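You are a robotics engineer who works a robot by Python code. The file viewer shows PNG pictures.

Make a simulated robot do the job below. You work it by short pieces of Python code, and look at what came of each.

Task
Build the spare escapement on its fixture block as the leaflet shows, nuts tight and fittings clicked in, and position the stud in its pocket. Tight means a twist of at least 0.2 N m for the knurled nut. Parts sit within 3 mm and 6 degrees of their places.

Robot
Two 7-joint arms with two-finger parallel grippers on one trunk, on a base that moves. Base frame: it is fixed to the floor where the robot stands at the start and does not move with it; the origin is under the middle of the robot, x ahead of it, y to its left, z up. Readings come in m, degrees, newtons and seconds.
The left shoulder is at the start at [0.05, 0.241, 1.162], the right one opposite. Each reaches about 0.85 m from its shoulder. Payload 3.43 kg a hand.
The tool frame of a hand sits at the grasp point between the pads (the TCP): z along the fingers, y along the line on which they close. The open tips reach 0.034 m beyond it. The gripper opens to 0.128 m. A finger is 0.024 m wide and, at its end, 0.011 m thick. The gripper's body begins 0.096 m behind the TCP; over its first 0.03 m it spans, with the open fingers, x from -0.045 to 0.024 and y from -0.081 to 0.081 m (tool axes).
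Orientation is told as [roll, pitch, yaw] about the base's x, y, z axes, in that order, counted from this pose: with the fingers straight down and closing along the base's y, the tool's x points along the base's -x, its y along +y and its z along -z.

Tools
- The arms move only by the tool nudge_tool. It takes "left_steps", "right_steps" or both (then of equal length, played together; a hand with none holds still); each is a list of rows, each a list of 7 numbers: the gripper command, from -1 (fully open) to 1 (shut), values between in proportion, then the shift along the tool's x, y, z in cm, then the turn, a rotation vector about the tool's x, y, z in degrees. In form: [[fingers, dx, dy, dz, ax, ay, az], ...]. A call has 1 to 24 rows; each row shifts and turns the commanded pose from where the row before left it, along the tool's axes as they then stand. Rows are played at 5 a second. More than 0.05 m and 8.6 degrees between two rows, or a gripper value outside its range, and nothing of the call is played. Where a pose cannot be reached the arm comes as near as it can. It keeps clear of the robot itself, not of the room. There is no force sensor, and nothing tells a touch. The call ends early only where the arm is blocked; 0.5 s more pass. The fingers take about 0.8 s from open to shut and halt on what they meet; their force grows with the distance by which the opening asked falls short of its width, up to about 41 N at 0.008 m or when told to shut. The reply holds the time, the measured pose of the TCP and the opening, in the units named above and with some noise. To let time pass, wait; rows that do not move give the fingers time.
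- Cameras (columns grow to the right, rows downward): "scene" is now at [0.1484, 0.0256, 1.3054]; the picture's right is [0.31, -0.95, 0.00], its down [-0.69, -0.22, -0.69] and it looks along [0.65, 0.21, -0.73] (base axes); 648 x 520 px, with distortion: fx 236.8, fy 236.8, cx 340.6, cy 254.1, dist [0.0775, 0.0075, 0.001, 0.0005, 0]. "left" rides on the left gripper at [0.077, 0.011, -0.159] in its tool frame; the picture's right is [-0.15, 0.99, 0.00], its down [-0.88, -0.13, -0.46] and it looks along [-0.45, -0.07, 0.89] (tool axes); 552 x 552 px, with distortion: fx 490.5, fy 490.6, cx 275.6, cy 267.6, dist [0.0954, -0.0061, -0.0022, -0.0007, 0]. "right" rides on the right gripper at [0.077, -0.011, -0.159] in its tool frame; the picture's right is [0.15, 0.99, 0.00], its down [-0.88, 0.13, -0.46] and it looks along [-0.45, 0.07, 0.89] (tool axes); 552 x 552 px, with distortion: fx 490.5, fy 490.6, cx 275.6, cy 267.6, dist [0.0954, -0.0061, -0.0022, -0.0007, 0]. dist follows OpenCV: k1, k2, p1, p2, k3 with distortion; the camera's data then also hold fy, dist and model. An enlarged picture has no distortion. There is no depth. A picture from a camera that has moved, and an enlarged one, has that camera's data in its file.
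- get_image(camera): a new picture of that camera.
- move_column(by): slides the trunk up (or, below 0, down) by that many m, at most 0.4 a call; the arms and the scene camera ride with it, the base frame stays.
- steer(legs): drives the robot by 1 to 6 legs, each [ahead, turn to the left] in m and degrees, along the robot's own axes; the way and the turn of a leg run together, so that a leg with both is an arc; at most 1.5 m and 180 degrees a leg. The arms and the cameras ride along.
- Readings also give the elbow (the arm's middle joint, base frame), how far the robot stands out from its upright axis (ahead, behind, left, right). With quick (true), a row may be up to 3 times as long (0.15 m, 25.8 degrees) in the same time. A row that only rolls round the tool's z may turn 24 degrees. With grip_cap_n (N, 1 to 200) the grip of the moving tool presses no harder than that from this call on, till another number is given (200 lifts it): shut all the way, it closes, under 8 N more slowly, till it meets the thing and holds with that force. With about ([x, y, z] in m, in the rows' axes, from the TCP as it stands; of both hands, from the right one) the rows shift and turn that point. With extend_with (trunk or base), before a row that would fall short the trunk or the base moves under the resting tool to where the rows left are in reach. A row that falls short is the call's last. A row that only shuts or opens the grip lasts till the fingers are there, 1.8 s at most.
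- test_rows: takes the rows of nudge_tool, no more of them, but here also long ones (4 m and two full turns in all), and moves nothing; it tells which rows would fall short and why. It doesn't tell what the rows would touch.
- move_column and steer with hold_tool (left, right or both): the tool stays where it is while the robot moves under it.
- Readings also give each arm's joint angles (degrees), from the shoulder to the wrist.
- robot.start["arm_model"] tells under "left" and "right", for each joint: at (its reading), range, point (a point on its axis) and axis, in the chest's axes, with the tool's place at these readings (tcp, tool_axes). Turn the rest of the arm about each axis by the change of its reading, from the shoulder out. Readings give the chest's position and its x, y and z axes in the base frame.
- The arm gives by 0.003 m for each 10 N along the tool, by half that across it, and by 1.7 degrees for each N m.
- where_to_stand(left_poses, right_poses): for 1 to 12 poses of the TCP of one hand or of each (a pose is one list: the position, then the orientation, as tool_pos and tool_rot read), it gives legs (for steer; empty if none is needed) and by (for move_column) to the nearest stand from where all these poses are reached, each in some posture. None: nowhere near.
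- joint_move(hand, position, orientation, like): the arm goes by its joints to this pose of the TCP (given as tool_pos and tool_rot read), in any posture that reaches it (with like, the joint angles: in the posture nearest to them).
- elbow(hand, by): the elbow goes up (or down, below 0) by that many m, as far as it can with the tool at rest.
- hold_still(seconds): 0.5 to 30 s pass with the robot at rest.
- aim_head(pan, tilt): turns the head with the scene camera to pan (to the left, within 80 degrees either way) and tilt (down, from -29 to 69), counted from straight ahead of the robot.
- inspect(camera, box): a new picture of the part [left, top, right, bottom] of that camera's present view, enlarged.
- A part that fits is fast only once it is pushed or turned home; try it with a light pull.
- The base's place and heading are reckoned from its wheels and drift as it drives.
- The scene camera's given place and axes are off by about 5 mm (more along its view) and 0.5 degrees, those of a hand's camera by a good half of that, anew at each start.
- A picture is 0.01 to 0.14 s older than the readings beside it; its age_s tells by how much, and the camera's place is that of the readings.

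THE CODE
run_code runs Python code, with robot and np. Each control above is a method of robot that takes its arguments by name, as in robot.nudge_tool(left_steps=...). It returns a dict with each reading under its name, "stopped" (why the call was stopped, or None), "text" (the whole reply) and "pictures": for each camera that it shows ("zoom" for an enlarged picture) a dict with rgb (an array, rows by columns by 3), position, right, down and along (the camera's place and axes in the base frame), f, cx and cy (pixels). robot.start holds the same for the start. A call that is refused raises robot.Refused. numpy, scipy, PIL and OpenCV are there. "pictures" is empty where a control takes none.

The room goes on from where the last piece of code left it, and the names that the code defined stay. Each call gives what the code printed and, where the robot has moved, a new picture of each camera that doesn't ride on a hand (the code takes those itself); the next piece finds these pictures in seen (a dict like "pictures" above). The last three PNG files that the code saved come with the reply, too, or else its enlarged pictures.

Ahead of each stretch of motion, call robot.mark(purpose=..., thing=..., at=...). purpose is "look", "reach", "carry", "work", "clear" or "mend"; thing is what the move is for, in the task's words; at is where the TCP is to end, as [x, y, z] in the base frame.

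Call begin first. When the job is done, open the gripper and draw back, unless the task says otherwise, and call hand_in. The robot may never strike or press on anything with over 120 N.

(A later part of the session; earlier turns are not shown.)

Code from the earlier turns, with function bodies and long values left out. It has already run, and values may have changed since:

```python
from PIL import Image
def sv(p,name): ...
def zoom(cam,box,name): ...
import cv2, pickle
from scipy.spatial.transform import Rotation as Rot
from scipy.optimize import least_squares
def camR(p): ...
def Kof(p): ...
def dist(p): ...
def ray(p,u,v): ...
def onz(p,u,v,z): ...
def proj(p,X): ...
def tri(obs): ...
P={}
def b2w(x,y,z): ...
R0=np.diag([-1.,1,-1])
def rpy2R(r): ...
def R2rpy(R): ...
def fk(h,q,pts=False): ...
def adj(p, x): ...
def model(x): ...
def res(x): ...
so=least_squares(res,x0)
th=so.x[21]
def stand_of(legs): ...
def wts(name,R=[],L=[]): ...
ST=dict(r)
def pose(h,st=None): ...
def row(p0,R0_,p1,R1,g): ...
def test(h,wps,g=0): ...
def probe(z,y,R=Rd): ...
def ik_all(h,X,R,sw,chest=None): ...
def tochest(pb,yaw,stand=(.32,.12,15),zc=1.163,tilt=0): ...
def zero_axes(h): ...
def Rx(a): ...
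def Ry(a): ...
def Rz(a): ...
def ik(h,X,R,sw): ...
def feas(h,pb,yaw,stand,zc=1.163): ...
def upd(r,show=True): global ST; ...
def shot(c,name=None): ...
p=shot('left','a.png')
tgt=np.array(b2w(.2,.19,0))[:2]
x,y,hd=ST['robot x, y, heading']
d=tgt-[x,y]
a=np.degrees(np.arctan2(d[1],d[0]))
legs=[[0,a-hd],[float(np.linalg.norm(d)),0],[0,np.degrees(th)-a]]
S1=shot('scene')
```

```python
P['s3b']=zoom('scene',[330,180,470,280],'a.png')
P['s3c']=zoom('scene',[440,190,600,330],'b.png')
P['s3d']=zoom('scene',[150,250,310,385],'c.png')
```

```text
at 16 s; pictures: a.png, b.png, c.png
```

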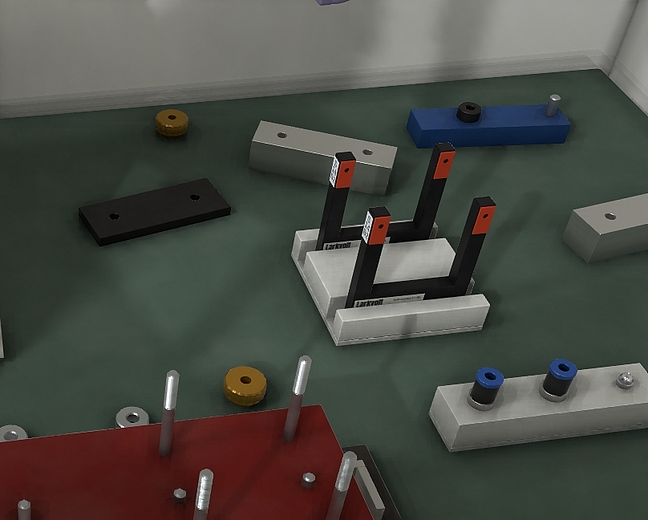

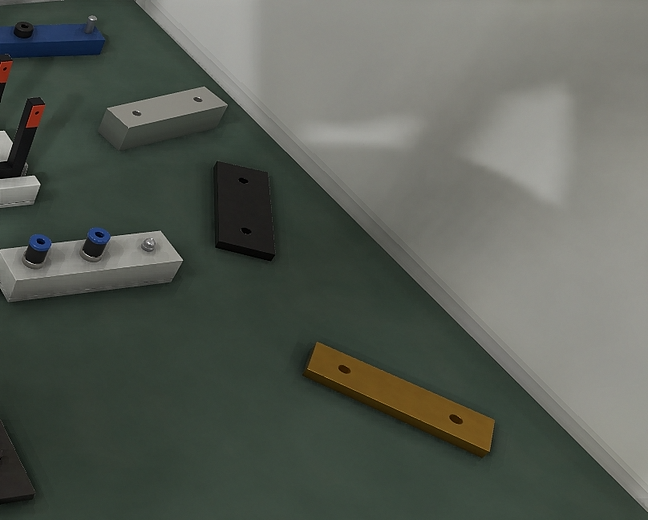

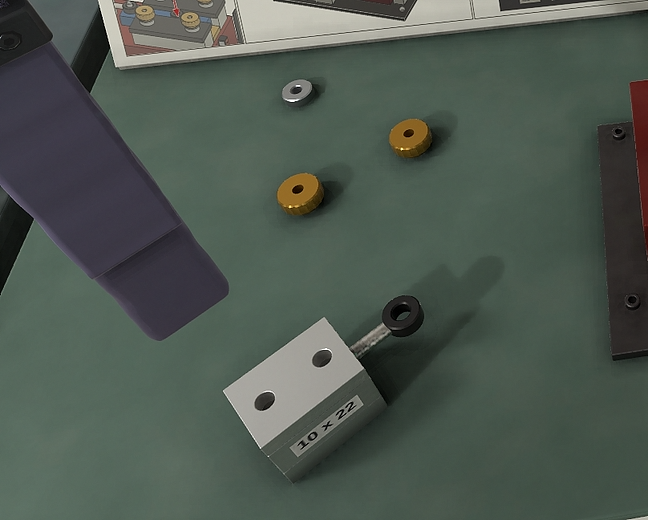

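```python
def zoom(cam,box,name=None):
    r=robot.inspect(camera=cam,box=[float(b) for b in box]); z=dict(r['pictures']['zoom']); z['cam']=cam; z['st']=dict(ST); z['stand']=STAND
    if name: sv(z,name)
    return z
def shot(c,name=None):
    z=dict(robot.get_image(camera=c)['pictures'][c]); z['cam']=c; z['st']=dict(ST); z['stand']=STAND
    if name: sv(z,name)
    return z
STAND=1
for k in ('s3a','s3b','s3c','s3d','s3'): P[k].update(cam='scene',stand=1)
for k in ('s1','s0','s2a','s2b','s2c','s2d','s2e','s2f'): P[k].update(cam='scene',stand=0)
P['l1'].update(cam='left',stand=0);P['r1'].update(cam='right',stand=0)
P['r3a']=zoom('right',[70,0,380,310],'a.png')
P['r3b']=zoom('right',[440,30,552,142],'b.png')
P['l3a']=zoom('left',[170,0,350,180],'c.png')
def chk(h):
    p=shot(h);X,R=pose(h);Rc=camR(p)
    cp=np.array(ST['chest position']);Ca=np.array(ST['chest axes']).T
    x,Rt=fk(h,ST[h+'_joint angles'])
    print(h,'cam in tool',R.T@(p['position']-X),'axes',(Rc@R).ravel(),'| fk-read',1000*R.T@(cp+Ca@x-X),Rot.from_matrix(R.T@Ca@Rt).as_rotvec(degrees=True))
chk('left');chk('right')
```

```text
left cam in tool [ 0.0771  0.0104 -0.1598] axes [-0.1474  0.9891 -0.0005 -0.8807 -0.1315 -0.455  -0.4501 -0.0666  0.8905] | fk-read [ 0.9881 -1.9715 -0.3122] [ 0.01    0.0266 -0.0356]
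right cam in tool [ 0.0751 -0.0119 -0.1595] axes [ 0.1467  0.9892  0.0004 -0.8815  0.1309 -0.4536 -0.4488  0.0662  0.8912] | fk-read [-2.1833 -1.2588 -0.2475] [-0.0251  0.0321  0.0535]
at 16 s; pictures: a.png, b.png, c.png
```

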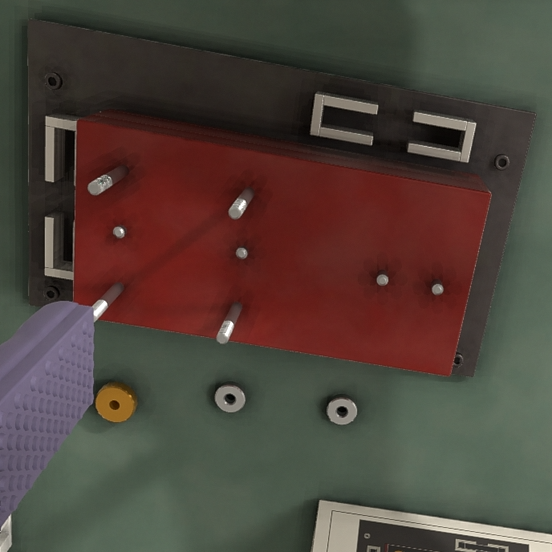

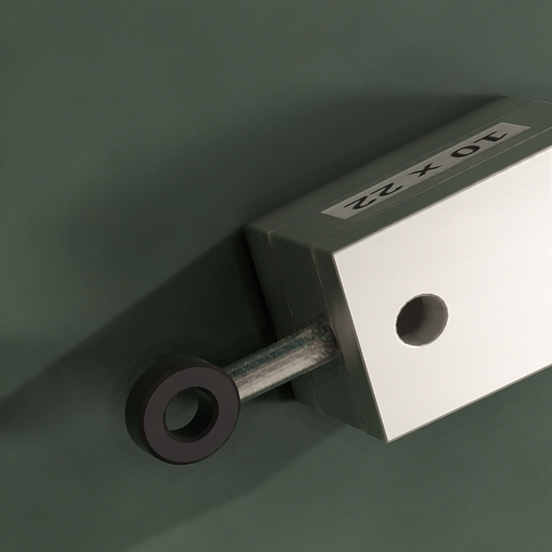

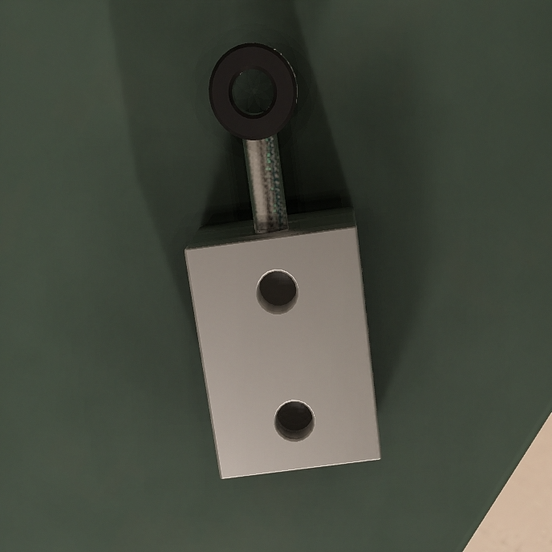

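```python
MNT={'scene':so.x[:6].copy(),'left':np.zeros(6),'right':np.zeros(6)}
def cam(p,M=None):
    x=(M or MNT)[p['cam']]
    R=p.get('_R')
    if R is None: R=p['_R']=camR(p)
    return np.array(p['position'])+R.T@x[3:],Rot.from_rotvec(x[:3]).as_matrix().T@R
def pj(p,X,M=None,cr=None):
    o,R=cr or cam(p,M);c=(np.atleast_2d(X)-o)@R.T;xy=c[:,:2]/c[:,2:]
    if 'dist' in p:
        k1,k2,p1,p2,k3=p['dist'];x,y=xy.T;r2=x*x+y*y;k=1+k1*r2+k2*r2*r2+k3*r2**3
        xy=np.c_[x*k+2*p1*x*y+p2*(r2+2*x*x),y*k+p1*(r2+2*y*y)+2*p2*x*y]
    return xy*[p['f'],p.get('fy',p['f'])]+[p['cx'],p['cy']]
def A_(p): return adj(p,MNT[p['cam']])
def T(pose4,pts):  # pose: x,y,z (m), yaw(rad); pts in mm
    return np.atleast_2d(pts)@Rz(pose4[3]).T/1000+pose4[:3]
DN=['w','yl','yr','H','a','hs','hd','hp','y1','y2','sx','syl','syr','hsc','px','pyl','pyr','cl','cw','ch','cp','ey','eh','zt']
D0=dict(zip(DN,[52,154,57,60,31,56,7,11,135.5,106.5,61,165,86,4,80,179,102,26,20,45,14.5,55,35,8]))
def fixpts(d):
    return dict(redFL=(-d['w'],d['yl'],0),redFR=(-d['w'],-d['yr'],0),redBL=(d['w'],d['yl'],0),redBR=(d['w'],-d['yr'],0),
     plateFL=(-d['px'],d['pyl'],-d['H']),plateFR=(-d['px'],-d['pyr'],-d['H']),plateBL=(d['px'],d['pyl'],-d['H']),plateBR=(d['px'],-d['pyr'],-d['H']),
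     screwFL=(-d['sx'],d['syl'],d['hsc']-d['H']),screwFR=(-d['sx'],-d['syr'],d['hsc']-d['H']),screwBL=(d['sx'],d['syl'],d['hsc']-d['H']),screwBR=(d['sx'],-d['syr'],d['hsc']-d['H']),
     pin1=(0,d['y1'],d['hp']),pin2=(0,d['y2'],d['hp']),dowL=(0,d['s'],d['hd']),dowR=(0,-d['s'],d['hd']),
     studFL=(-d['a'],d['s'],d['hs']),studFR=(-d['a'],-d['s'],d['hs']),studBL=(d['a'],d['s'],d['hs']),studBR=(d['a'],-d['s'],d['hs']))
def cylpts(d):  # origin bottom centre, rod toward -Y, label toward -X
    return dict(cFL=(-d['cw'],d['cl'],d['ch']),cFR=(-d['cw'],-d['cl'],d['ch']),cBL=(d['cw'],d['cl'],d['ch']),cBR=(d['cw'],-d['cl'],d['ch']),
      cFL0=(-d['cw'],d['cl'],0),cFR0=(-d['cw'],-d['cl'],0),port1=(0,d['cp'],d['ch']),port2=(0,-d['cp'],d['ch']),eye=(0,-d['ey'],d['eh']))
DN.append('s');D0['s']=32
OBS={
 's1':dict(plateFL=(30,419),plateFR=(579,440),screwFL=(67,374),screwFR=(550,394),redFL=(72,280),redFR=(497,294),redBL=(117,160),redBR=(501,172),pin1=(126,201),pin2=(183,203),studFL=(315,175),studFR=(450,179),studBL=(329,102),studBR=(455,106),plateBR=(573,240)),
 'l1':dict(plateFL=(459,83),plateFR=(22,249),screwFL=(453,135),screwFR=(63,280),screwBL=(511,295),redFL=(461,203),redFR=(103,331),redBL=(512,346),redBR=(178,456),pin1=(460,300),pin2=(408,318),studFL=(263,369),studFR=(149,408),dowL=(281,354),dowR=(178,389)),
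 'r1':dict(plateFR=(329,116),screwFR=(360,165),screwBR=(358,350),redBR=(443,398),plateBR=(331,365)),
 's2c':dict(redFL=(48,338),redFR=(493,256),redBL=(44,192),redBR=(464,120),pin1=(71,237),pin2=(134,226),dowL=(296,208),studFL=(258,152),studFR=(403,127),studBL=(246,63),studBR=(385,40),screwFL=(94,449),screwFR=(578,353),plateFL=(74,501),plateFR=(618,393),plateBR=(560,188)),
 's3a':dict(redFL=(83,325),redFR=(537,264),redBL=(66,155),redBR=(466,108),pin1=(110,215),pin2=(173,207),dowL=(327,196),dowR=(455,180),studFL=(353,178),studFR=(495,161),studBL=(320,80),studBR=(451,65),screwFL=(68,413),screwFR=(578,340),screwBL=(52,214),plateFL=(44,478),plateFR=(627,391),plateBL=(27,207),plateBR=(511,148)),
 'r3a':dict(redFR=(78,119),redFL=(491,192),redBL=(452,376),screwFR=(53,81),screwFL=(503,162),screwBR=(52,293),dowR=(119,232),dowL=(241,253),pin2=(382,280),pin1=(437,289),studFR=(94,188),studFL=(235,211),studBL=(224,336),plateBL=(472,377)),
 's2f':dict(cFL=(180,352),cFR=(347,231),cBL=(102,286),cBR=(270,165),cFL0=(319,442),cFR0=(469,328),port1=(177,289),port2=(270,223),eye=(421,156)),
 's3d':dict(cFL=(261,450),cFR=(364,370),cBL=(223,391),cBR=(324,318),cFL0=(294,483),cFR0=(387,404),port1=(264,401),port2=(322,357),eye=(401,314)),
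 'r3b':dict(cFR=(331,252),cBR=(387,443),cFR0=(244,227),port2=(423,319),eye=(191,415)),
 'l3a':dict(cFR=(357,227),cBR=(185,249),cFL=(381,460),cBL=(221,479),port2=(277,291),port1=(294,420),eye=(252,91)),
}
def unpack(x):
    M={c:x[6*i:6*i+6] for i,c in enumerate(('scene','left','right'))}
    return M,x[18:22],x[22:25],x[25:28],dict(zip(DN,x[28:]))
def res(x,rep=False):
    M,F,Cy,od,d=unpack(x);out=[]
    W={k:T(F,v)[0] for k,v in fixpts(d).items()}
    W.update({k:T(np.r_[Cy[:2],F[2]-(d['H']+d['zt'])/1000,Cy[2]],v)[0] for k,v in cylpts(d).items()})
    for n,o in OBS.items():
        p=P[n];X=np.array([W[k] for k in o])
        if p['stand']==0: X=X@Rz(od[2]).T+[od[0],od[1],0]
        e=pj(p,X,M)-np.array(list(o.values()));out+=list(e.ravel()/(1.0 if p['f']<1600 else 1.5))
        if rep: print(n,round(p['f']),np.round(np.sqrt((e**2).mean()),2),{k:tuple(np.round(v,1)) for k,v in zip(o,e) if np.abs(v).max()>2.5})
    for c,sc in (('scene',1),('left',.6),('right',.6)):
        out+=list(M[c][:3]/np.radians(.5*sc))+list(M[c][3:]/(.005*sc))
    out+=[(d[k]-D0[k])/20 for k in DN]
    return np.array(out)
x0=np.r_[MNT['scene'],np.zeros(12),*b2w(.675,.037,.89),th,*b2w(.577,.367,0)[:2],th+np.radians(37),0,0,0,[D0[k] for k in DN]]
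s2=least_squares(res,x0,x_scale='jac',loss='soft_l1');res(s2.x,True)
M,F,Cy,od,d=unpack(s2.x);C=np.sqrt(np.diag(np.linalg.inv(s2.jac.T@s2.jac)))
for c in M: print(c,np.degrees(M[c][:3]),M[c][3:]*1000)
print(F,np.degrees(F[3]),C[18:22],Cy,np.degrees(Cy[2]),od,{k:round(v,1) for k,v in d.items()})
```

```text
s1 1288 0.86 {'plateFL': (np.float64(2.6), np.float64(1.0))}
l1 976 1.36 {'plateFL': (np.float64(4.6), np.float64(1.6)), 'plateFR': (np.float64(4.6), np.float64(1.0))}
r1 1137 2.6 {'plateFR': (np.float64(-3.3), np.float64(4.4)), 'plateBR': (np.float64(-3.7), np.float64(4.8))}
s2c 1108 1.27 {'redBR': (np.float64(-3.4), np.float64(-0.5)), 'plateFL': (np.float64(4.8), np.float64(1.5))}
s3a 1107 2.34 {'plateFL': (np.float64(-2.1), np.float64(-3.8)), 'plateFR': (np.float64(-7.4), np.float64(-2.6)), 'plateBL': (np.float64(-1.5), np.float64(-5.8)), 'plateBR': (np.float64(-8.0), np.float64(-4.4))}
r3a 885 2.07 {'plateBL': (np.float64(-0.7), np.float64(10.0))}
s2f 1787 1.34 {'cBL': (np.float64(0.0), np.float64(-4.2))}
s3d 934 1.24 {'eye': (np.float64(-0.5), np.float64(-2.9))}
r3b 2490 1.24 {'cFR0': (np.float64(-0.0), np.float64(-2.8))}
l3a 1515 0.57 {}
scene [0.4396 0.2948 0.13  ] [ -2.223   -1.8617 -11.0235]
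left [0.1532 0.2308 0.0478] [-0.4072 -0.464   5.4429]
right [-0.1727 -0.3445 -0.0093] [ 1.6805 -1.6028 -5.2508]
[0.6427 0.2172 0.8914 0.2616] 14.986836309897319 [0.0009 0.0009 0.002  0.0029] [0.4641 0.5156 0.9089] 52.07435553448247 [-0.0003 -0.004  -0.0052] {'w': np.float64(51.1), 'yl': np.float64(156.2), 'yr': np.float64(56.6), 'H': np.float64(70.5), 'a': np.float64(31.0), 'hs': np.float64(54.9), 'hd': np.float64(5.3), 'hp': np.float64(11.0), 'y1': np.float64(137.8), 'y2': np.float64(107.9), 'sx': np.float64(60.5), 'syl': np.float64(168.1), 'syr': np.float64(87.3), 'hsc': np.float64(12.2), 'px': np.float64(82.7), 'pyl': np.float64(183.1), 'pyr': np.float64(102.9), 'cl': np.float64(26.8), 'cw': np.float64(19.7), 'ch': np.float64(45.1), 'cp': np.float64(14.9), 'ey': np.float64(57.0), 'eh': np.float64(36.0), 'zt': np.float64(-0.3), 's': np.float64(32.4)}
at 16 s; pictures: none, as the robot has not moved
```

```python
for n in OBS:
    for k in list(OBS[n]):
        if k.startswith('plate'): del OBS[n][k]
s2=least_squares(res,s2.x,x_scale='jac',loss='soft_l1');res(s2.x,True)
M,F,Cy,od,d=unpack(s2.x);C=np.sqrt(np.diag(np.linalg.inv(s2.jac.T@s2.jac)))
for c in M: print(c,np.degrees(M[c][:3]),M[c][3:]*1000)
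print(F,np.degrees(F[3]),C[18:22],Cy,np.degrees(Cy[2]),od,{k:round(float(v),1) for k,v in d.items()})
MNT={c:M[c].copy() for c in M};DM=dict(d);FIX=F.copy();ZT=F[2]-(d['H']+d['zt'])/1000;print('ZT',ZT)
th=F[3];Rb=Rz(-th)
for n,p,a,b,h in [('brass',P['s3c'],(344,369),(456,419),.008),('black1',P['s3c'],(246,230),(243,180),.006),('gray1',P['s3c'],(136,113),(198,99),.03),('gray2',P['s3b'],(282,135),(367,152),.03),('black2',P['s3b'],(114,216),(198,195),.006),('blue',P['s3b'],(469,106),(555,98),.04)]:
    A,B=Rb@onz(A_(p),*a,ZT+h),Rb@onz(A_(p),*b,ZT+h);print(n,A,B,(A+B)/2,np.linalg.norm(A-B),np.degrees(np.arctan2(*(B-A)[1::-1])))
for uv in [(88,434),(628,341),(462,188)]: print(Rb@onz(A_(S1),*uv,ZT))
print('robot',Rb@np.r_[ST['chest position']],'fix',Rb@FIX[:3])
def c2t(h):
    sg=1 if h=='left' else -1
    a,b=np.radians(8.45)*sg,np.radians(27.03)
    right=np.array([-np.sin(a),np.cos(a),0]);rad=np.array([np.cos(a),np.sin(a),0]);z=np.array([0,0,1.])
    return np.array([right,-np.cos(b)*rad-np.sin(b)*z,-np.sin(b)*rad+np.cos(b)*z]),np.array([.077,.011*sg,-.159])
def hp(h,p=None):
    p=p or shot(h);Ct,off=c2t(h);R=camR(p).T@Ct
    return np.array(p['position'])-R@off,R
for h in ('left','right'):
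    X,R=hp(h);print(h,X,R2rpy(R),ST[h+'_tool_pos'],ST[h+'_tool_rot'])
```

```text
s1 1288 0.63 {}
l1 976 0.52 {}
r1 1137 0.67 {}
s2c 1108 0.83 {'redBR': (np.float64(-3.2), np.float64(-0.6))}
s3a 1107 0.35 {}
r3a 885 0.83 {}
s2f 1787 1.34 {'cBL': (np.float64(-0.2), np.float64(-3.9))}
s3d 934 1.24 {'eye': (np.float64(-0.3), np.float64(-3.1))}
r3b 2490 1.07 {}
l3a 1515 0.59 {}
scene [0.3279 0.2627 0.1488] [ -1.3609  -2.3684 -10.8644]
left [0.2202 0.1426 0.0529] [ 0.1423 -0.2229  5.215 ]
right [ 0.0097 -0.228  -0.0113] [ 0.1274 -0.2272 -4.0976]
[0.6435 0.2166 0.8897 0.2617] 14.996807699693274 [0.0009 0.0009 0.0021 0.0029] [0.4642 0.5155 0.9083] 52.041456221939036 [-0.0005 -0.0033 -0.006 ] {'w': 51.2, 'yl': 156.6, 'yr': 56.7, 'H': 61.4, 'a': 31.0, 'hs': 55.1, 'hd': 5.3, 'hp': 11.1, 'y1': 138.3, 'y2': 108.3, 'sx': 60.7, 'syl': 168.6, 'syr': 87.3, 'hsc': 2.9, 'px': 80.0, 'pyl': 179.0, 'pyr': 102.0, 'cl': 26.9, 'cw': 19.8, 'ch': 45.1, 'cp': 15.0, 'ey': 57.2, 'eh': 36.0, 'zt': 8.3, 's': 32.5}
ZT 0.8200475956637118
brass [ 0.6434 -0.3057  0.828 ] [ 0.5958 -0.3503  0.828 ] [ 0.6196 -0.328   0.828 ] 0.06520302403827682 -136.84447071231673
black1 [ 0.7798 -0.3227  0.826 ] [ 0.8354 -0.3559  0.826 ] [ 0.8076 -0.3393  0.826 ] 0.06474285218955461 -30.88061131069996
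gray1 [ 0.907  -0.2899  0.85  ] [ 0.9176 -0.3544  0.85  ] [ 0.9123 -0.3221  0.85  ] 0.06528115288979543 -80.64081758859923
gray2 [ 1.0403 -0.0967  0.85  ] [ 1.0085 -0.1521  0.85  ] [ 1.0244 -0.1244  0.85  ] 0.06393887881522867 -119.87146075168883
black2 [0.9917 0.0416 0.826 ] [ 1.0075 -0.0252  0.826 ] [0.9996 0.0082 0.826 ] 0.06868312072476594 -76.73101901733926
blue [ 1.0422 -0.2444  0.86  ] [ 1.0429 -0.3151  0.86  ] [ 1.0426 -0.2797  0.86  ] 0.07071574245025511 -89.42195822553902
[0.5076 0.5699 0.82  ]
[ 0.5093 -0.4208  0.82  ]
[ 1.1438 -0.4305  0.82  ]
robot [0.2015 0.2003 1.1617] fix [0.6777 0.0427 0.8897]
left [0.4518 0.5166 1.08  ] [  0.0247  -0.0412 143.2713] [0.4515, 0.5161, 1.0791] [0.0, 0.0, 143.3]
right [0.58   0.2959 1.2039] [-0.0283 -0.0511 16.1852] [0.5781, 0.2964, 1.2034] [0.0, -0.1, 16.2]
at 16 s; pictures: none, as the robot has not moved
```

```python
def Rof(w): return Rz(th+np.radians(w[3]))@Ry(-np.radians(w[4]))@Rx(np.radians(w[5]))@R0
def Pof(w): return Rb.T@np.array(w[:3],float)
YAW={'left':127.,'right':1.};GR={'left':-1.,'right':-1.}
def W_of(X,R,yaw_near=0):
    y,pch,ro=Rot.from_matrix(Rb@R@R0.T).as_euler('ZYX',degrees=True)
    y=yaw_near+((y-yaw_near+180)%360-180)
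    return np.r_[Rb@X,y,-pch,ro]
def here(h,p=None): return W_of(*hp(h,p),YAW[h])
def gcmd(w): return float(np.clip(1-2*w/.128,-1,1))
def dense(w0,wps,blend):
    W=[np.array(w0,float)]+[np.array(list(w)+[0]*(6-len(w)),float) for w in wps];out=[W[0]]
    def line(a,b,n=40): return [a+(b-a)*t for t in np.linspace(0,1,n+1)[1:]]
    cur=W[0]
    for i in range(1,len(W)-1):
        a,b,c=W[i-1:i+2];la,lc=np.linalg.norm((b-a)[:3]),np.linalg.norm((c-b)[:3])
        fa,fc=min(.5,blend/max(la,1e-6)),min(.5,blend/max(lc,1e-6))
        s_,e_=b+(a-b)*fa,b+(c-b)*fc
        out+=line(cur,s_);out+=[(1-t)**2*s_+2*t*(1-t)*b+t*t*e_ for t in np.linspace(0,1,21)[1:]];cur=e_
    out+=line(cur,W[-1]);return np.array(out)
def plan(w0,wps,v=.045,w=8.2,blend=.04,n=None,ease=True):
    D=dense(w0,wps,blend);dd=np.diff(D,axis=0)
    c=np.maximum(np.linalg.norm(dd[:,:3],axis=1)/v,np.linalg.norm(dd[:,3:],axis=1)/w)+1e-9;s_=np.r_[0,np.cumsum(c)]
    def prof(N):
        u=np.ones(N)
        if ease and N>=4: u[0]=.55;u[-1]=.35;u[-2]=.75
        return u
    N=1
    while prof(N).sum()<s_[-1]: N+=1
    if n: N=max(N,n)
    t=np.cumsum(prof(N));t*=s_[-1]/t[-1]
    return np.array([np.interp(t,s_,D[:,k]) for k in range(6)]).T
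def rows_of(w0,Ws,g):
    g=np.broadcast_to(g,len(Ws));rows=[];a=w0
    for b,gi in zip(Ws,g):
        rows.append(row(Pof(a),Rof(a),Pof(b),Rof(b),gi));a=b
    return rows
CMD={}
def status(h):
    w=here(h);e=Rb@np.array(ST[h+'_elbow'])
    s_=f"{h}: at {np.round(w[:3],4)} ypr {np.round(w[3:],2)} grip {ST[h+'_grip_width']} q {ST[h+'_joint angles']} elbow {np.round(e,3)}"
    if h in CMD: s_+=f" | off cmd mm {np.round(1000*(w-CMD[h])[:3],2)} deg {np.round((w-CMD[h])[3:],2)}"
    print(s_);return w
def go(left=None,right=None,gl=None,gr=None,dry=False,cap=None,fromcmd=True,tail=0,quiet=False,**kw):
    J={h:w for h,w in (('left',left),('right',right)) if w is not None};G={'left':gl,'right':gr}
    W0={h:(CMD[h] if (fromcmd and h in CMD) else here(h)) for h in J}
    pl={h:plan(W0[h],J[h],**kw) for h in J};N=max(len(v) for v in pl.values())
    kw2={**kw,'n':N};pl={h:plan(W0[h],J[h],**kw2) for h in J}
    pl={h:np.r_[v,np.repeat(v[-1:],tail,0)] for h,v in pl.items()};N+=tail
    rows={h:rows_of(W0[h],pl[h],GR[h] if G[h] is None else (G[h](N) if callable(G[h]) else G[h])) for h in J}
    if dry:
        k=int(np.ceil(N/24));idx=list(range(N-1,-1,-k))[::-1]
        print(N,'rows',robot.test_rows(**{h+'_steps':rows_of(W0[h],pl[h][idx],rows[h][-1][0]) for h in J})['text']);return
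    nc=int(np.ceil(N/24));cuts=np.linspace(0,N,nc+1).round().astype(int)
    for a,b in zip(cuts[:-1],cuts[1:]):
        args={h+'_steps':rows[h][a:b] for h in J}
        if cap: args['grip_cap_n']=cap
        r=upd(robot.nudge_tool(**args),False)
        for h in J: CMD[h]=pl[h][b-1].copy();YAW[h]=CMD[h][3];GR[h]=rows[h][b-1][0]
        extra=[k for k in r if k not in robot.start]
        if extra: print({k:r[k] for k in extra})
        if r.get('stopped') or any('short' in k for k in extra): print(r['text']);break
    if not quiet:
        print('t',ST['time_s'],'trunk',ST['trunk travel left (down, up)'])
        for h in J: status(h)
    return r
cy_b=Rb@np.r_[Cy[:2],0]
Lh=[cy_b[0],cy_b[1],ZT+.115,127.04,0,0];Rh=[.6196,-.328,ZT+.105,-46.8,0,0]
go(left=[Lh],right=[[.62,-.26,1.02,-40,0,0],Rh],gl=gcmd(.07),gr=-1,blend=.1,dry=True)
robot.mark(purpose='reach',thing='brass strip (right hand) and cylinder (left hand)',at=list(Pof(Rh)))
r=go(left=[Lh],right=[[.62,-.26,1.02,-40,0,0],Rh],gl=gcmd(.07),gr=-1,blend=.1)
print(r['text'])
pr=shot('right','a.png');pl=shot('left','b.png')
```

```text
14 rows every row is in reach
{"left joints allow a turn about the tool's z of": [190.0, -150.0], "right joints allow a turn about the tool's z of": [110.0, -220.0]}
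t 19.2 trunk [-0.334, 0.068]
left: at [0.5818 0.3767 0.9333] ypr [127.22   0.1    0.07] grip 0.0701 q [103.1, 45.1, -103.8, 119.2, -84.0, 81.7, 18.5] elbow [0.466 0.654 1.211] | off cmd mm [ 0.03 -1.16 -1.73] deg [0.18 0.1  0.07]
right: at [ 0.6186 -0.3286  0.9229] ypr [-46.8   -0.18  -0.11] grip 0.1279 q [107.0, 82.6, -109.9, 88.2, 92.4, -87.3, 53.2] elbow [ 0.319 -0.341  1.176] | off cmd mm [-1.01 -0.61 -2.1 ] deg [-0.   -0.18 -0.11]
time_s: 19.2
left_tool_pos: [0.4644, 0.516, 0.9333]
left_tool_rot: [0.0, 0.0, 142.2]
left_grip_width: 0.0701
left_joint angles: [103.1, 45.1, -103.8, 119.2, -84.0, 81.7, 18.5]
left_elbow: [0.2808, 0.7518, 1.2113]
right_tool_pos: [0.6823, -0.1579, 0.9233]
right_tool_rot: [-0.2, 0.3, -31.8]
right_grip_width: 0.1279
right_joint angles: [107.0, 82.6, -109.9, 88.2, 92.4, -87.3, 53.2]
right_elbow: [0.396, -0.2472, 1.1759]
left joints allow a turn about the tool's z of: [190.0, -150.0]
right joints allow a turn about the tool's z of: [110.0, -220.0]
trunk travel left (down, up): [-0.334, 0.068]
robot x, y, heading: [0.1387, 0.2459, 16.6]
stands out: [0.477, 0.28, 0.511, 0.602]
chest position: [0.1413, 0.2455, 1.163]
chest axes: [[0.9602, 0.2792, -0.0001], [-0.2792, 0.9602, 0.0], [0.0001, 0.0001, 1.0]]
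head pan, tilt: [-9.9, 44.9]
at 19 s; pictures: scene, a.png, b.png
```

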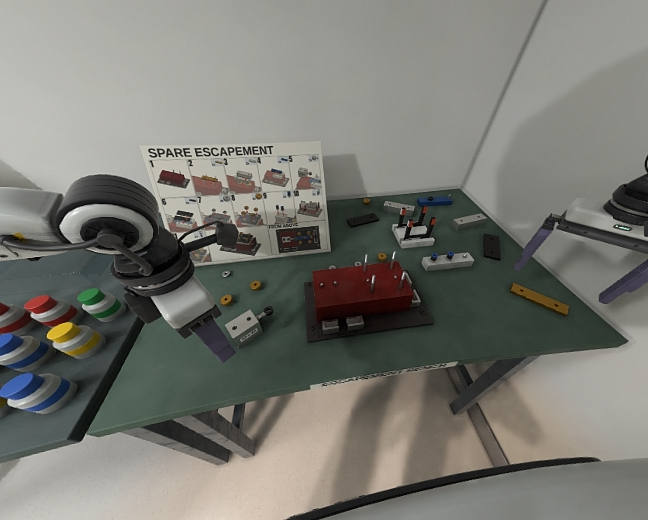

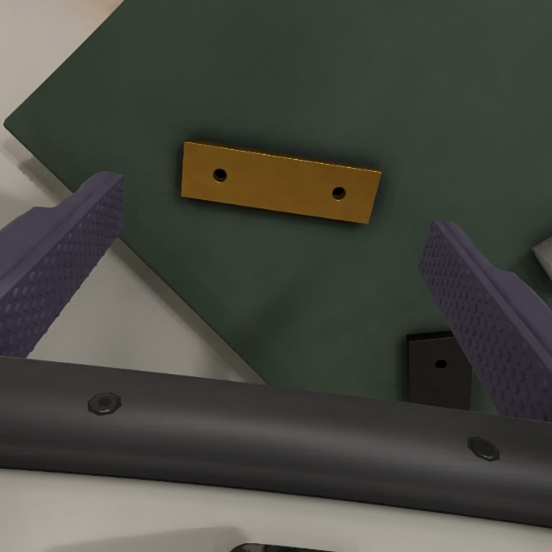

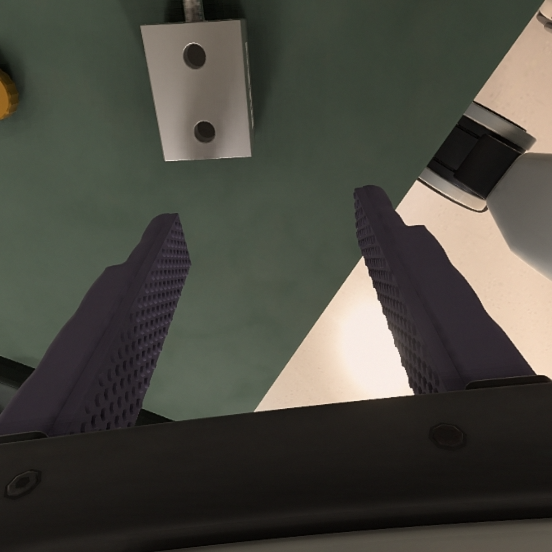

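```python
P['s4a']=zoom('scene',[150,250,310,385],'a.png')
P['l4']=shot('left','b.png')
print(P['l4']['position'],P['l4']['along'],P['s4a']['position'],P['s3d']['position'])
p=P['l4']
print([Rb@onz(A_(p),*uv,ZT+.045) for uv in ((204,131),(194,56))],cy_b)
```

```text
[0.519  0.4585 1.0922] [-0.3162  0.3283 -0.8901] [0.292  0.2744 1.3085] [0.2919 0.2743 1.3076]
[array([0.6239, 0.3648, 0.865 ]), array([0.6398, 0.3398, 0.865 ])] [0.5818 0.3778 0.    ]
at 19 s; pictures: a.png, b.png
```

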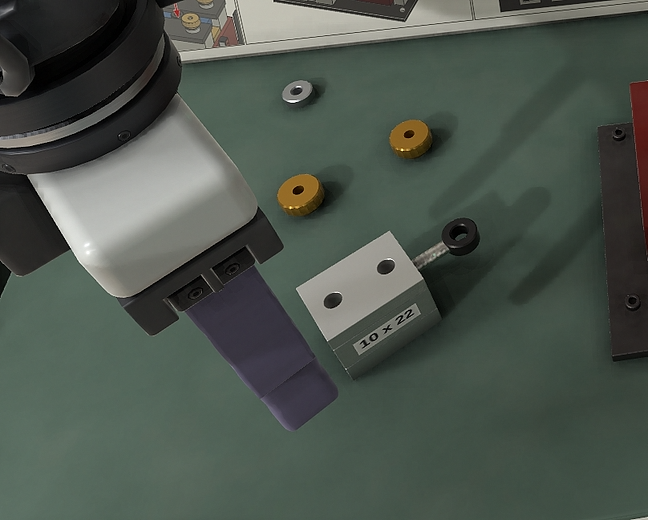

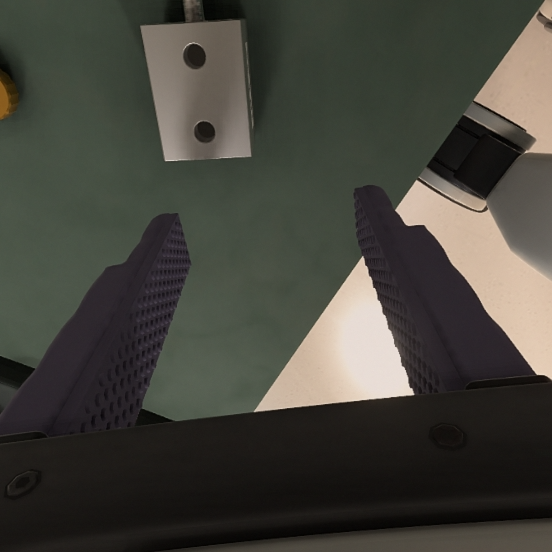

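```python
S2=shot('scene')
df=np.abs(cv2.GaussianBlur(S2['rgb'],(3,3),0).astype(int)-cv2.GaussianBlur(S1['rgb'],(3,3),0)).max(2)
Image.fromarray(np.uint8(np.clip(df*4,0,255))).resize((1296,1040)).crop((200,250,1296,850)).save('a.png')
P['r4a']=zoom('right',[165,70,395,300],'b.png')
P['l4a']=zoom('left',[110,0,290,180],'c.png')
```

```text
at 19 s; pictures: a.png, b.png, c.png
```

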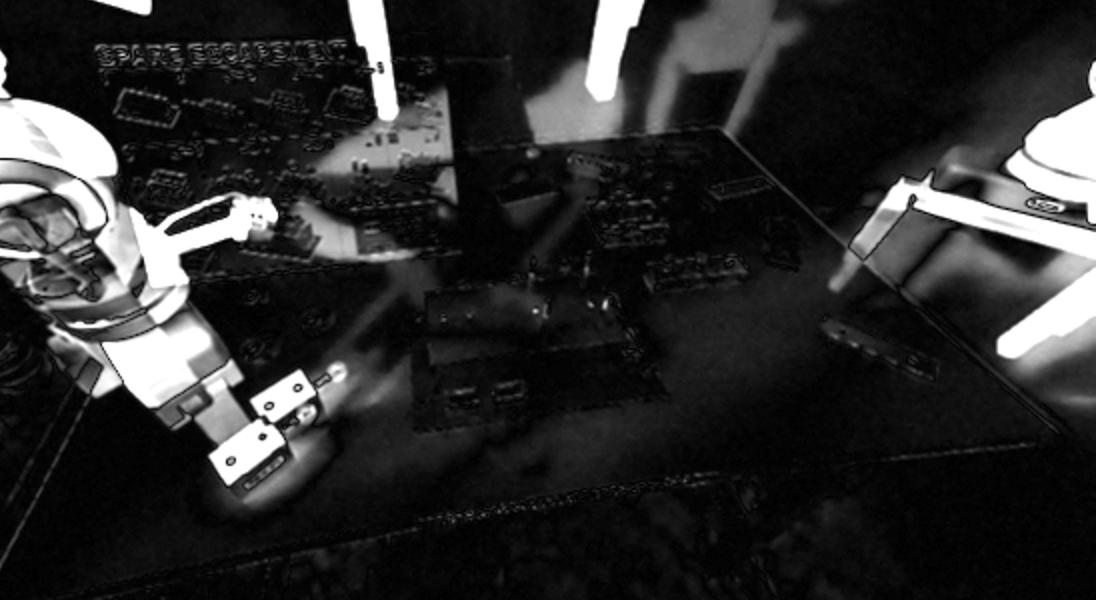

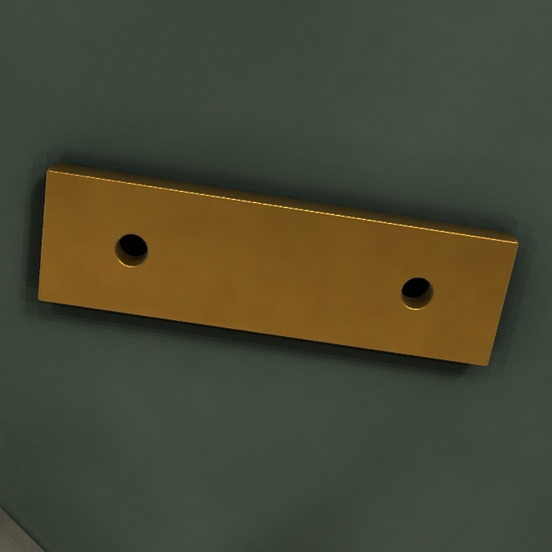

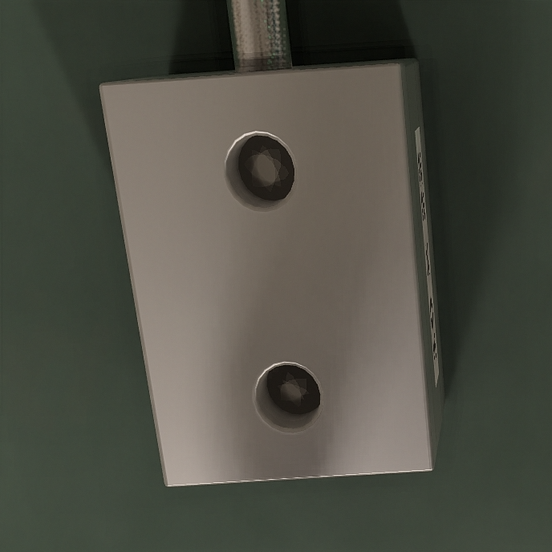

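```python
def tool_pts(h,p,pts):
    X,R=hp(h,p);return np.atleast_2d(pts)/1000@R.T+X
def overlay(p,polys,col=(0,255,255),im=None,closed=False):
    im=p['rgb'].copy() if im is None else im
    for X in polys:
        uv=pj(p,X)
        if len(uv)==1: cv2.drawMarker(im,tuple(int(round(v)) for v in uv[0]),col,cv2.MARKER_CROSS,9,1)
        else: cv2.polylines(im,[np.int32(np.round(uv*16))],closed,col,1,cv2.LINE_AA,4)
    return im
def montage(ims,name,cols=2):
    h=max(i.shape[0] for i in ims);w=max(i.shape[1] for i in ims);rows=int(np.ceil(len(ims)/cols))
    o=np.zeros((rows*h,cols*w,3),np.uint8)
    for k,i in enumerate(ims): o[k//cols*h:k//cols*h+i.shape[0],k%cols*w:k%cols*w+i.shape[1]]=i
    Image.fromarray(o).save(name)
def bright(im,g=.6): return np.uint8(255*(im/255.)**g)
ims=[]
for h,boxes,wd in (('right',([30,155,170,295],[375,200,515,340]),128),('left',([95,195,235,335],[310,170,450,310]),70)):
    for b,sg in zip(boxes,(-1,1)):
        z=zoom(h,b);P[f'f{h}{sg}']=z
        y=sg*wd/2
        ims.append(overlay(z,[tool_pts(h,z,[(12,y,0),(12,y,34),(-12,y,34),(-12,y,0)]),tool_pts(h,z,[(12,y,34),(12,y+sg*11,34),(12,y+sg*11,0)])],im=bright(z['rgb'])))
montage(ims,'a.png')
```

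```text
at 19 s; pictures: a.png
```

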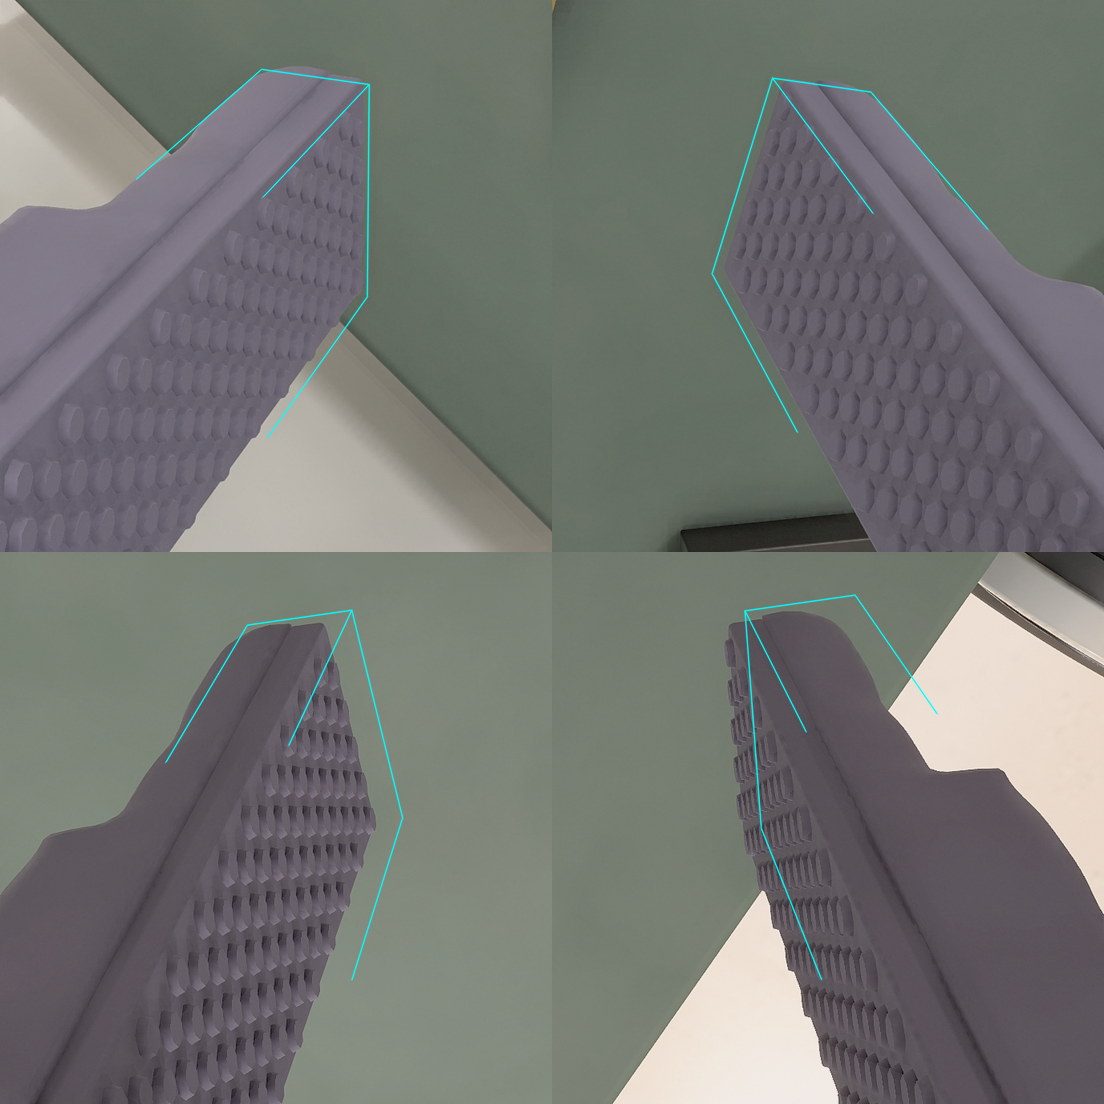

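```python
PAR={};PRI={};OB=[]
def addp(n,v,s_): PAR[n]=float(v);PRI[n]=(float(v),float(s_))
for c,sc in (('scene',1),('left',.6),('right',.6)):
    for i in range(6):
        addp(f'{c}{i}',0,np.radians(.5*sc) if i<3 else .005*sc*(1.5 if i==5 else .8));PAR[f'{c}{i}']=MNT[c][i]
for k,v in DM.items(): addp(k,v,20)
addp('fz',FIX[2],.05)
def addpose(n,x,y,a):
    addp(n+'x',x,.05);addp(n+'y',y,.05);addp(n+'a',a,.3)
addpose('fix1',FIX[0],FIX[1],FIX[3]);addpose('od0',0,0,0)
addpose('cylA',*Cy);addpose('cylB',*(Rb.T@[.632,.352,0])[:2],th+np.radians(32.5))
addpose('brass',*(Rb.T@[.6196,-.328,0])[:2],th+np.radians(-46.8))
for k,v,s_ in (('bl',52.5,5),('bw',15,3),('bh',8,3),('fw',11.5,.7),('fo',.7,.4)): addp(k,v,s_)
def pz(d,n,z): return np.array([d[n+'x'],d[n+'y'],z,d[n+'a']])
def ztab(d): return d['fz']-(d['H']+d['zt'])/1000
def platepts(d,l,w,h): # long axis along Y
    return dict(FL=(-w,l,h),FR=(-w,-l,h),BL=(w,l,h),BR=(w,-l,h),FL0=(-w,l,0),FR0=(-w,-l,0),BL0=(w,l,0),BR0=(w,-l,0),hL=(0,d['s'],h),hR=(0,-d['s'],h))
def objpts(d,o,keys,p):
    if o.startswith('fix'): t=fixpts(d);X=T(pz(d,o,d['fz']),[t[k] for k in keys])
    elif o.startswith('cyl'): t=cylpts(d);X=T(pz(d,o,ztab(d)),[t[k] for k in keys])
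    elif o=='brass': t=platepts(d,d['bl'],d['bw'],d['bh']);X=T(pz(d,o,ztab(d)),[t[k] for k in keys])
    elif o.startswith('gray'): t=platepts(d,d['gl'],d['gw'],d['gh']);X=T(pz(d,o,ztab(d)),[t[k] for k in keys])
    elif o.startswith('black'): t=platepts(d,d['kl'],d['kw'],d['kh']);X=T(pz(d,o,ztab(d)),[t[k] for k in keys])
    elif o=='fing':
        if '_hp' not in p: p['_hp']=hp(p['cam'],p)
        X0,R=p['_hp'];w=p['st'][p['cam']+'_grip_width']*500+d['fo']
        return np.array([(sx*d['fw'],sy*w,34) for sx,sy in keys])/1000@R.T+X0
    else: X=XOBJ[o](d,keys)
    if p['stand']==0: X=X@Rz(d['od0a']).T+[d['od0x'],d['od0y'],0]
    return X
XOBJ={}
def ob(n,o,pts,s_=1.): OB.append((n,o,list(pts),np.array(list(pts.values()),float),s_))
for n,o in OBS.items():
    ob(n,'fix1' if any(k.startswith(('red','screw')) for k in o) else 'cylA',o,1. if P[n]['f']<1600 else 1.5)
ob('r4a','brass',dict(FR=(48,170),FL=(518,242),BL=(488,365),BR=(39,300),hR=(131,250),hL=(417,293)))
ob('s3c','brass',dict(hL=(344,369),hR=(456,419),FL=(306,368),BL=(317,343),BR=(495,421),FR=(491,451)),1.5)
ob('s2e','brass',dict(hL=(306,391),hR=(412,437),FL=(261,395),BL=(287,362),BR=(458,434),FR=(432,468),FL0=(261,405),FR0=(431,478)),1.5)
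ob('l4a','cylB',dict(cBR=(100,84),cFR=(402,63),cFL=(432,470),cBL=(166,486),port2=(260,171),port1=(288,396)),1.5)
ob('s4a','cylB',dict(cBL=(296,289),cBR=(389,231),cFR=(425,280),cFL=(331,345),port1=(332,300),port2=(386,266),eye=(461,233),cFL0=(353,380),cFR0=(441,316)),1.2)
ob('fright-1','fing',{(1,-1):(366,84),(-1,-1):(363,292)},4);ob('fright1','fing',{(1,1):(234,82),(-1,1):(174,275)},4)
ob('fleft-1','fing',{(1,-1):(325,71),(-1,-1):(371,276)},4);ob('fleft1','fing',{(1,1):(180,71)},4)
def solve(free=None,obs=None,rep=True,show=()):
    global MNT,ZT,COV
    names=list(free or PAR);obs=obs or OB;sc=np.array([PRI[n][1] for n in names]);mu=np.array([PRI[n][0] for n in names])
    def f(x,rep=False):
        d={**PAR,**dict(zip(names,mu+x*sc))};M={c:np.array([d[f'{c}{i}'] for i in range(6)]) for c in MNT};out=[x]
        for n,o,keys,uv,s_ in obs:
            p=P[n];e=pj(p,objpts(d,o,keys,p),M)-uv;out.append(e.ravel()/s_)
            if rep and (np.abs(e).max()>2.5*s_ or n in show): print(n,o,'rms',round(np.sqrt((e**2).mean()),2),{k:np.round(v,1).tolist() for k,v in zip(keys,e) if np.abs(v).max()>2*s_})
        return np.concatenate(out)
    r=least_squares(f,(np.array([PAR[n] for n in names])-mu)/sc,loss='soft_l1',f_scale=1.5,x_scale='jac');f(r.x,rep)
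    PAR.update(zip(names,map(float,mu+r.x*sc)));COV=dict(zip(names,np.sqrt(np.diag(np.linalg.inv(r.jac.T@r.jac)))*sc))
    MNT={c:np.array([PAR[f'{c}{i}'] for i in range(6)]) for c in MNT};ZT=ztab(PAR)
def bp(n): return np.r_[(Rb@[PAR[n+'x'],PAR[n+'y'],0])[:2],np.degrees(PAR[n+'a']-th)]
def rep():
    for c in MNT: print(c,np.degrees(MNT[c][:3]),MNT[c][3:]*1000)
    print('fz',PAR['fz'],COV.get('fz'),'ZT',ZT,{k:round(v,1) for k,v in PAR.items() if PRI[k][1]>.35})
solve();rep();print(bp('brass'),bp('cylB'),bp('fix1'))
```

```text
s2c fix1 rms 0.89 {'redBR': [-3.4, -1.0]}
s2f cylA rms 1.4 {'cBL': [0.2, -3.9]}
s3d cylA rms 1.23 {'eye': [-0.4, -3.0]}
s4a cylB rms 1.76 {'cFL': [-2.5, -3.1], 'port1': [2.4, 0.9], 'cFR0': [2.5, 3.8]}
scene [0.3039 0.168  0.1329] [ 0.217  -1.6578 -9.7167]
left [ 0.2103 -0.1672  0.0073] [ 2.9422 -1.1104  5.8248]
right [ 0.0887 -0.2063 -0.0871] [-0.5843 -0.1245 -3.2389]
fz 0.8879895953772963 0.00091612898707952 ZT 0.8194363815584426 {'w': 51.2, 'yl': 156.8, 'yr': 56.7, 'H': 61.0, 'a': 30.9, 'hs': 55.1, 'hd': 5.2, 'hp': 11.1, 'y1': 138.4, 'y2': 108.4, 'sx': 60.8, 'syl': 168.8, 'syr': 87.4, 'hsc': 2.5, 'px': 80.0, 'pyl': 179.0, 'pyr': 102.0, 'cl': 26.9, 'cw': 19.8, 'ch': 44.8, 'cp': 15.0, 'ey': 57.1, 'eh': 35.6, 'zt': 7.5, 's': 32.5, 'bl': 52.4, 'bw': 14.9, 'bh': 6.9, 'fw': 11.7, 'fo': 0.8}
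[  0.6201  -0.3285 -46.9872] [ 0.6304  0.3512 32.1234] [0.6779 0.0418 0.0221]
at 19 s; pictures: none, as the robot has not moved
```

```python
go.__defaults__=(None,None,None,None,False,None,False,0,False)
b=bp('brass');c=bp('cylB')
Rg=[b[0],b[1],ZT+.0358,b[2],0,0];Lg=[c[0],c[1],ZT+.053,c[2]+90,0,0]
robot.mark(purpose='reach',thing='brass strip (right hand) and cylinder (left hand)',at=list(Pof(Rg)))
r=go(left=[[c[0],c[1],ZT+.108,c[2]+90,0,0],Lg],right=[Rg],v=.018,blend=.025)
P['r5']=zoom('right',[90,40,470,420],'a.png');P['l5']=zoom('left',[130,20,430,320],'b.png')
```

```text
{"left joints allow a turn about the tool's z of": [180.0, -160.0], "right joints allow a turn about the tool's z of": [110.0, -220.0]}
t 21.3 trunk [-0.334, 0.068]
left: at [0.6298 0.3508 0.8717] ypr [122.14   0.2    0.02] grip 0.0701 q [94.7, 35.8, -105.8, 105.7, -89.8, 76.5, 10.2] elbow [0.504 0.615 1.178] | off cmd mm [-0.54 -0.46 -0.77] deg [0.01 0.2  0.02]
right: at [ 0.6194 -0.3279  0.8559] ypr [-46.79   0.1    0.09] grip 0.1279 q [98.5, 81.1, -112.6, 87.1, 92.0, -75.8, 53.4] elbow [ 0.326 -0.341  1.164] | off cmd mm [-0.74  0.65  0.71] deg [0.2  0.1  0.09]
at 21 s; pictures: scene, a.png, b.png
```

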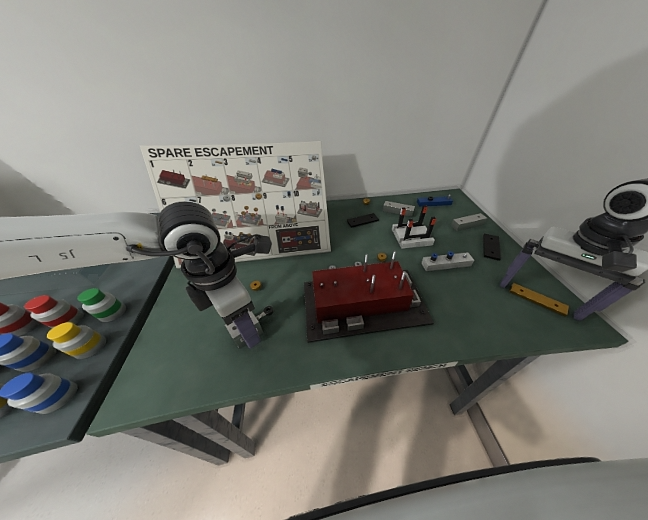

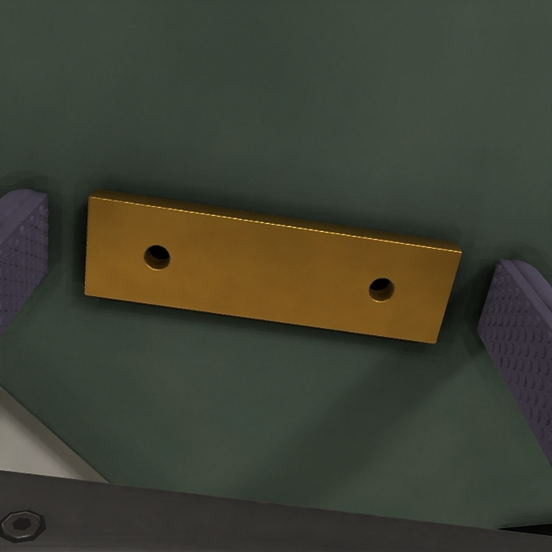

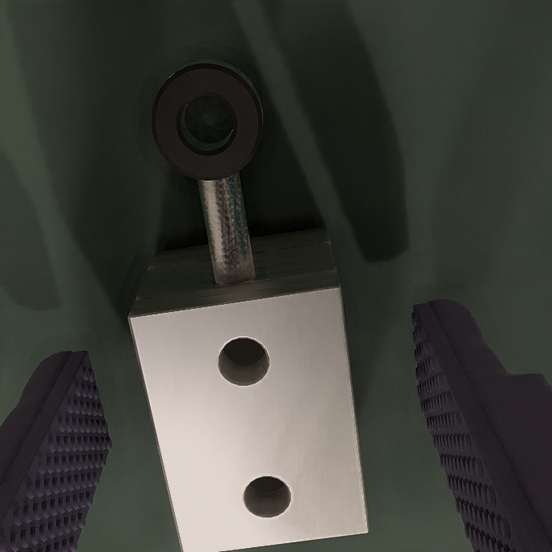

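```python
ob('r5','brass',dict(FR=(89,197),FL=(461,252),BL=(436,343),BR=(85,295),hR=(157,257),hL=(382,290)))
ob('l5','cylB',dict(cBR=(129,318),cFR=(341,287),cFL=(368,533),port2=(244,361),port1=(267,496),eye=(205,121),cFR0=(327,227)),1.2)
solve(show=('r5','l5','r4a','l4a'));rep();print(bp('brass'),bp('cylB'),bp('fix1'))
print(here('right')[2]-.034-ZT)
```

```text
s2c fix1 rms 0.91 {'redBR': [-3.5, -0.9]}
s2f cylA rms 1.32 {'cBL': [0.8, -4.1]}
s3d cylA rms 1.21 {'cFL': [-0.6, -2.1], 'cFR0': [0.3, 2.1], 'eye': [-0.8, -2.7]}
r4a brass rms 0.98 {}
l4a cylB rms 1.28 {}
s4a cylB rms 1.81 {'cFL': [-2.2, -3.4], 'port1': [2.6, 0.7], 'cFR0': [2.3, 3.9]}
r5 brass rms 1.14 {'FL': [2.1, 0.6]}
l5 cylB rms 1.53 {'cBR': [-2.9, -2.5], 'cFR': [-0.1, -2.5]}
scene [0.3328 0.1838 0.1481] [-0.0992 -1.337  -9.7328]
left [ 0.1201 -0.0967  0.0063] [ 2.4597 -1.7902  6.6484]
right [ 0.1302 -0.2086 -0.0717] [-0.4304  0.2018 -3.4398]
fz 0.8880389459946547 0.0008050606967199613 ZT 0.8194646348532868 {'w': 51.2, 'yl': 156.8, 'yr': 56.7, 'H': 61.0, 'a': 30.9, 'hs': 55.1, 'hd': 5.2, 'hp': 11.1, 'y1': 138.4, 'y2': 108.4, 'sx': 60.8, 'syl': 168.8, 'syr': 87.3, 'hsc': 2.5, 'px': 80.0, 'pyl': 179.0, 'pyr': 102.0, 'cl': 26.7, 'cw': 19.7, 'ch': 44.9, 'cp': 14.9, 'ey': 56.9, 'eh': 35.7, 'zt': 7.5, 's': 32.6, 'bl': 52.5, 'bw': 14.9, 'bh': 6.4, 'fw': 11.7, 'fo': 0.8}
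[  0.6201  -0.3286 -47.0274] [ 0.6303  0.3513 32.1217] [ 0.6778  0.042  -0.0053]
0.0024820770738624987
at 21 s; pictures: none, as the robot has not moved
```

```python
wr=here('right');wl=here('left')
wr2=wr.copy();wr2[2]-=.0015;wr2[:2]=bp('brass')[:2];wr2[3:]=[-47.0,0,0]
r=go(right=[wr2],left=[wl],gl=1,gr=1,tail=4)
P['r6']=zoom('right',[90,40,470,420],'a.png');P['l6']=zoom('left',[130,40,430,340],'b.png')
```

```text
{"left joints allow a turn about the tool's z of": [180.0, -160.0], "right joints allow a turn about the tool's z of": [110.0, -220.0]}
t 22.6 trunk [-0.334, 0.068]
left: at [0.6299 0.3511 0.8716] ypr [122.13   0.17   0.01] grip 0.0398 q [95.1, 35.7, -106.7, 105.6, -89.6, 75.7, 10.2] elbow [0.503 0.613 1.183] | off cmd mm [ 0.08  0.36 -0.04] deg [-0.   -0.03 -0.01]
right: at [ 0.6203 -0.3293  0.8553] ypr [-47.1    0.13   0.08] grip 0.1045 q [98.1, 80.8, -112.8, 86.5, 92.2, -75.2, 53.4] elbow [ 0.329 -0.343  1.168] | off cmd mm [ 0.17 -0.74  0.84] deg [-0.1   0.13  0.08]
at 23 s; pictures: scene, a.png, b.png
```

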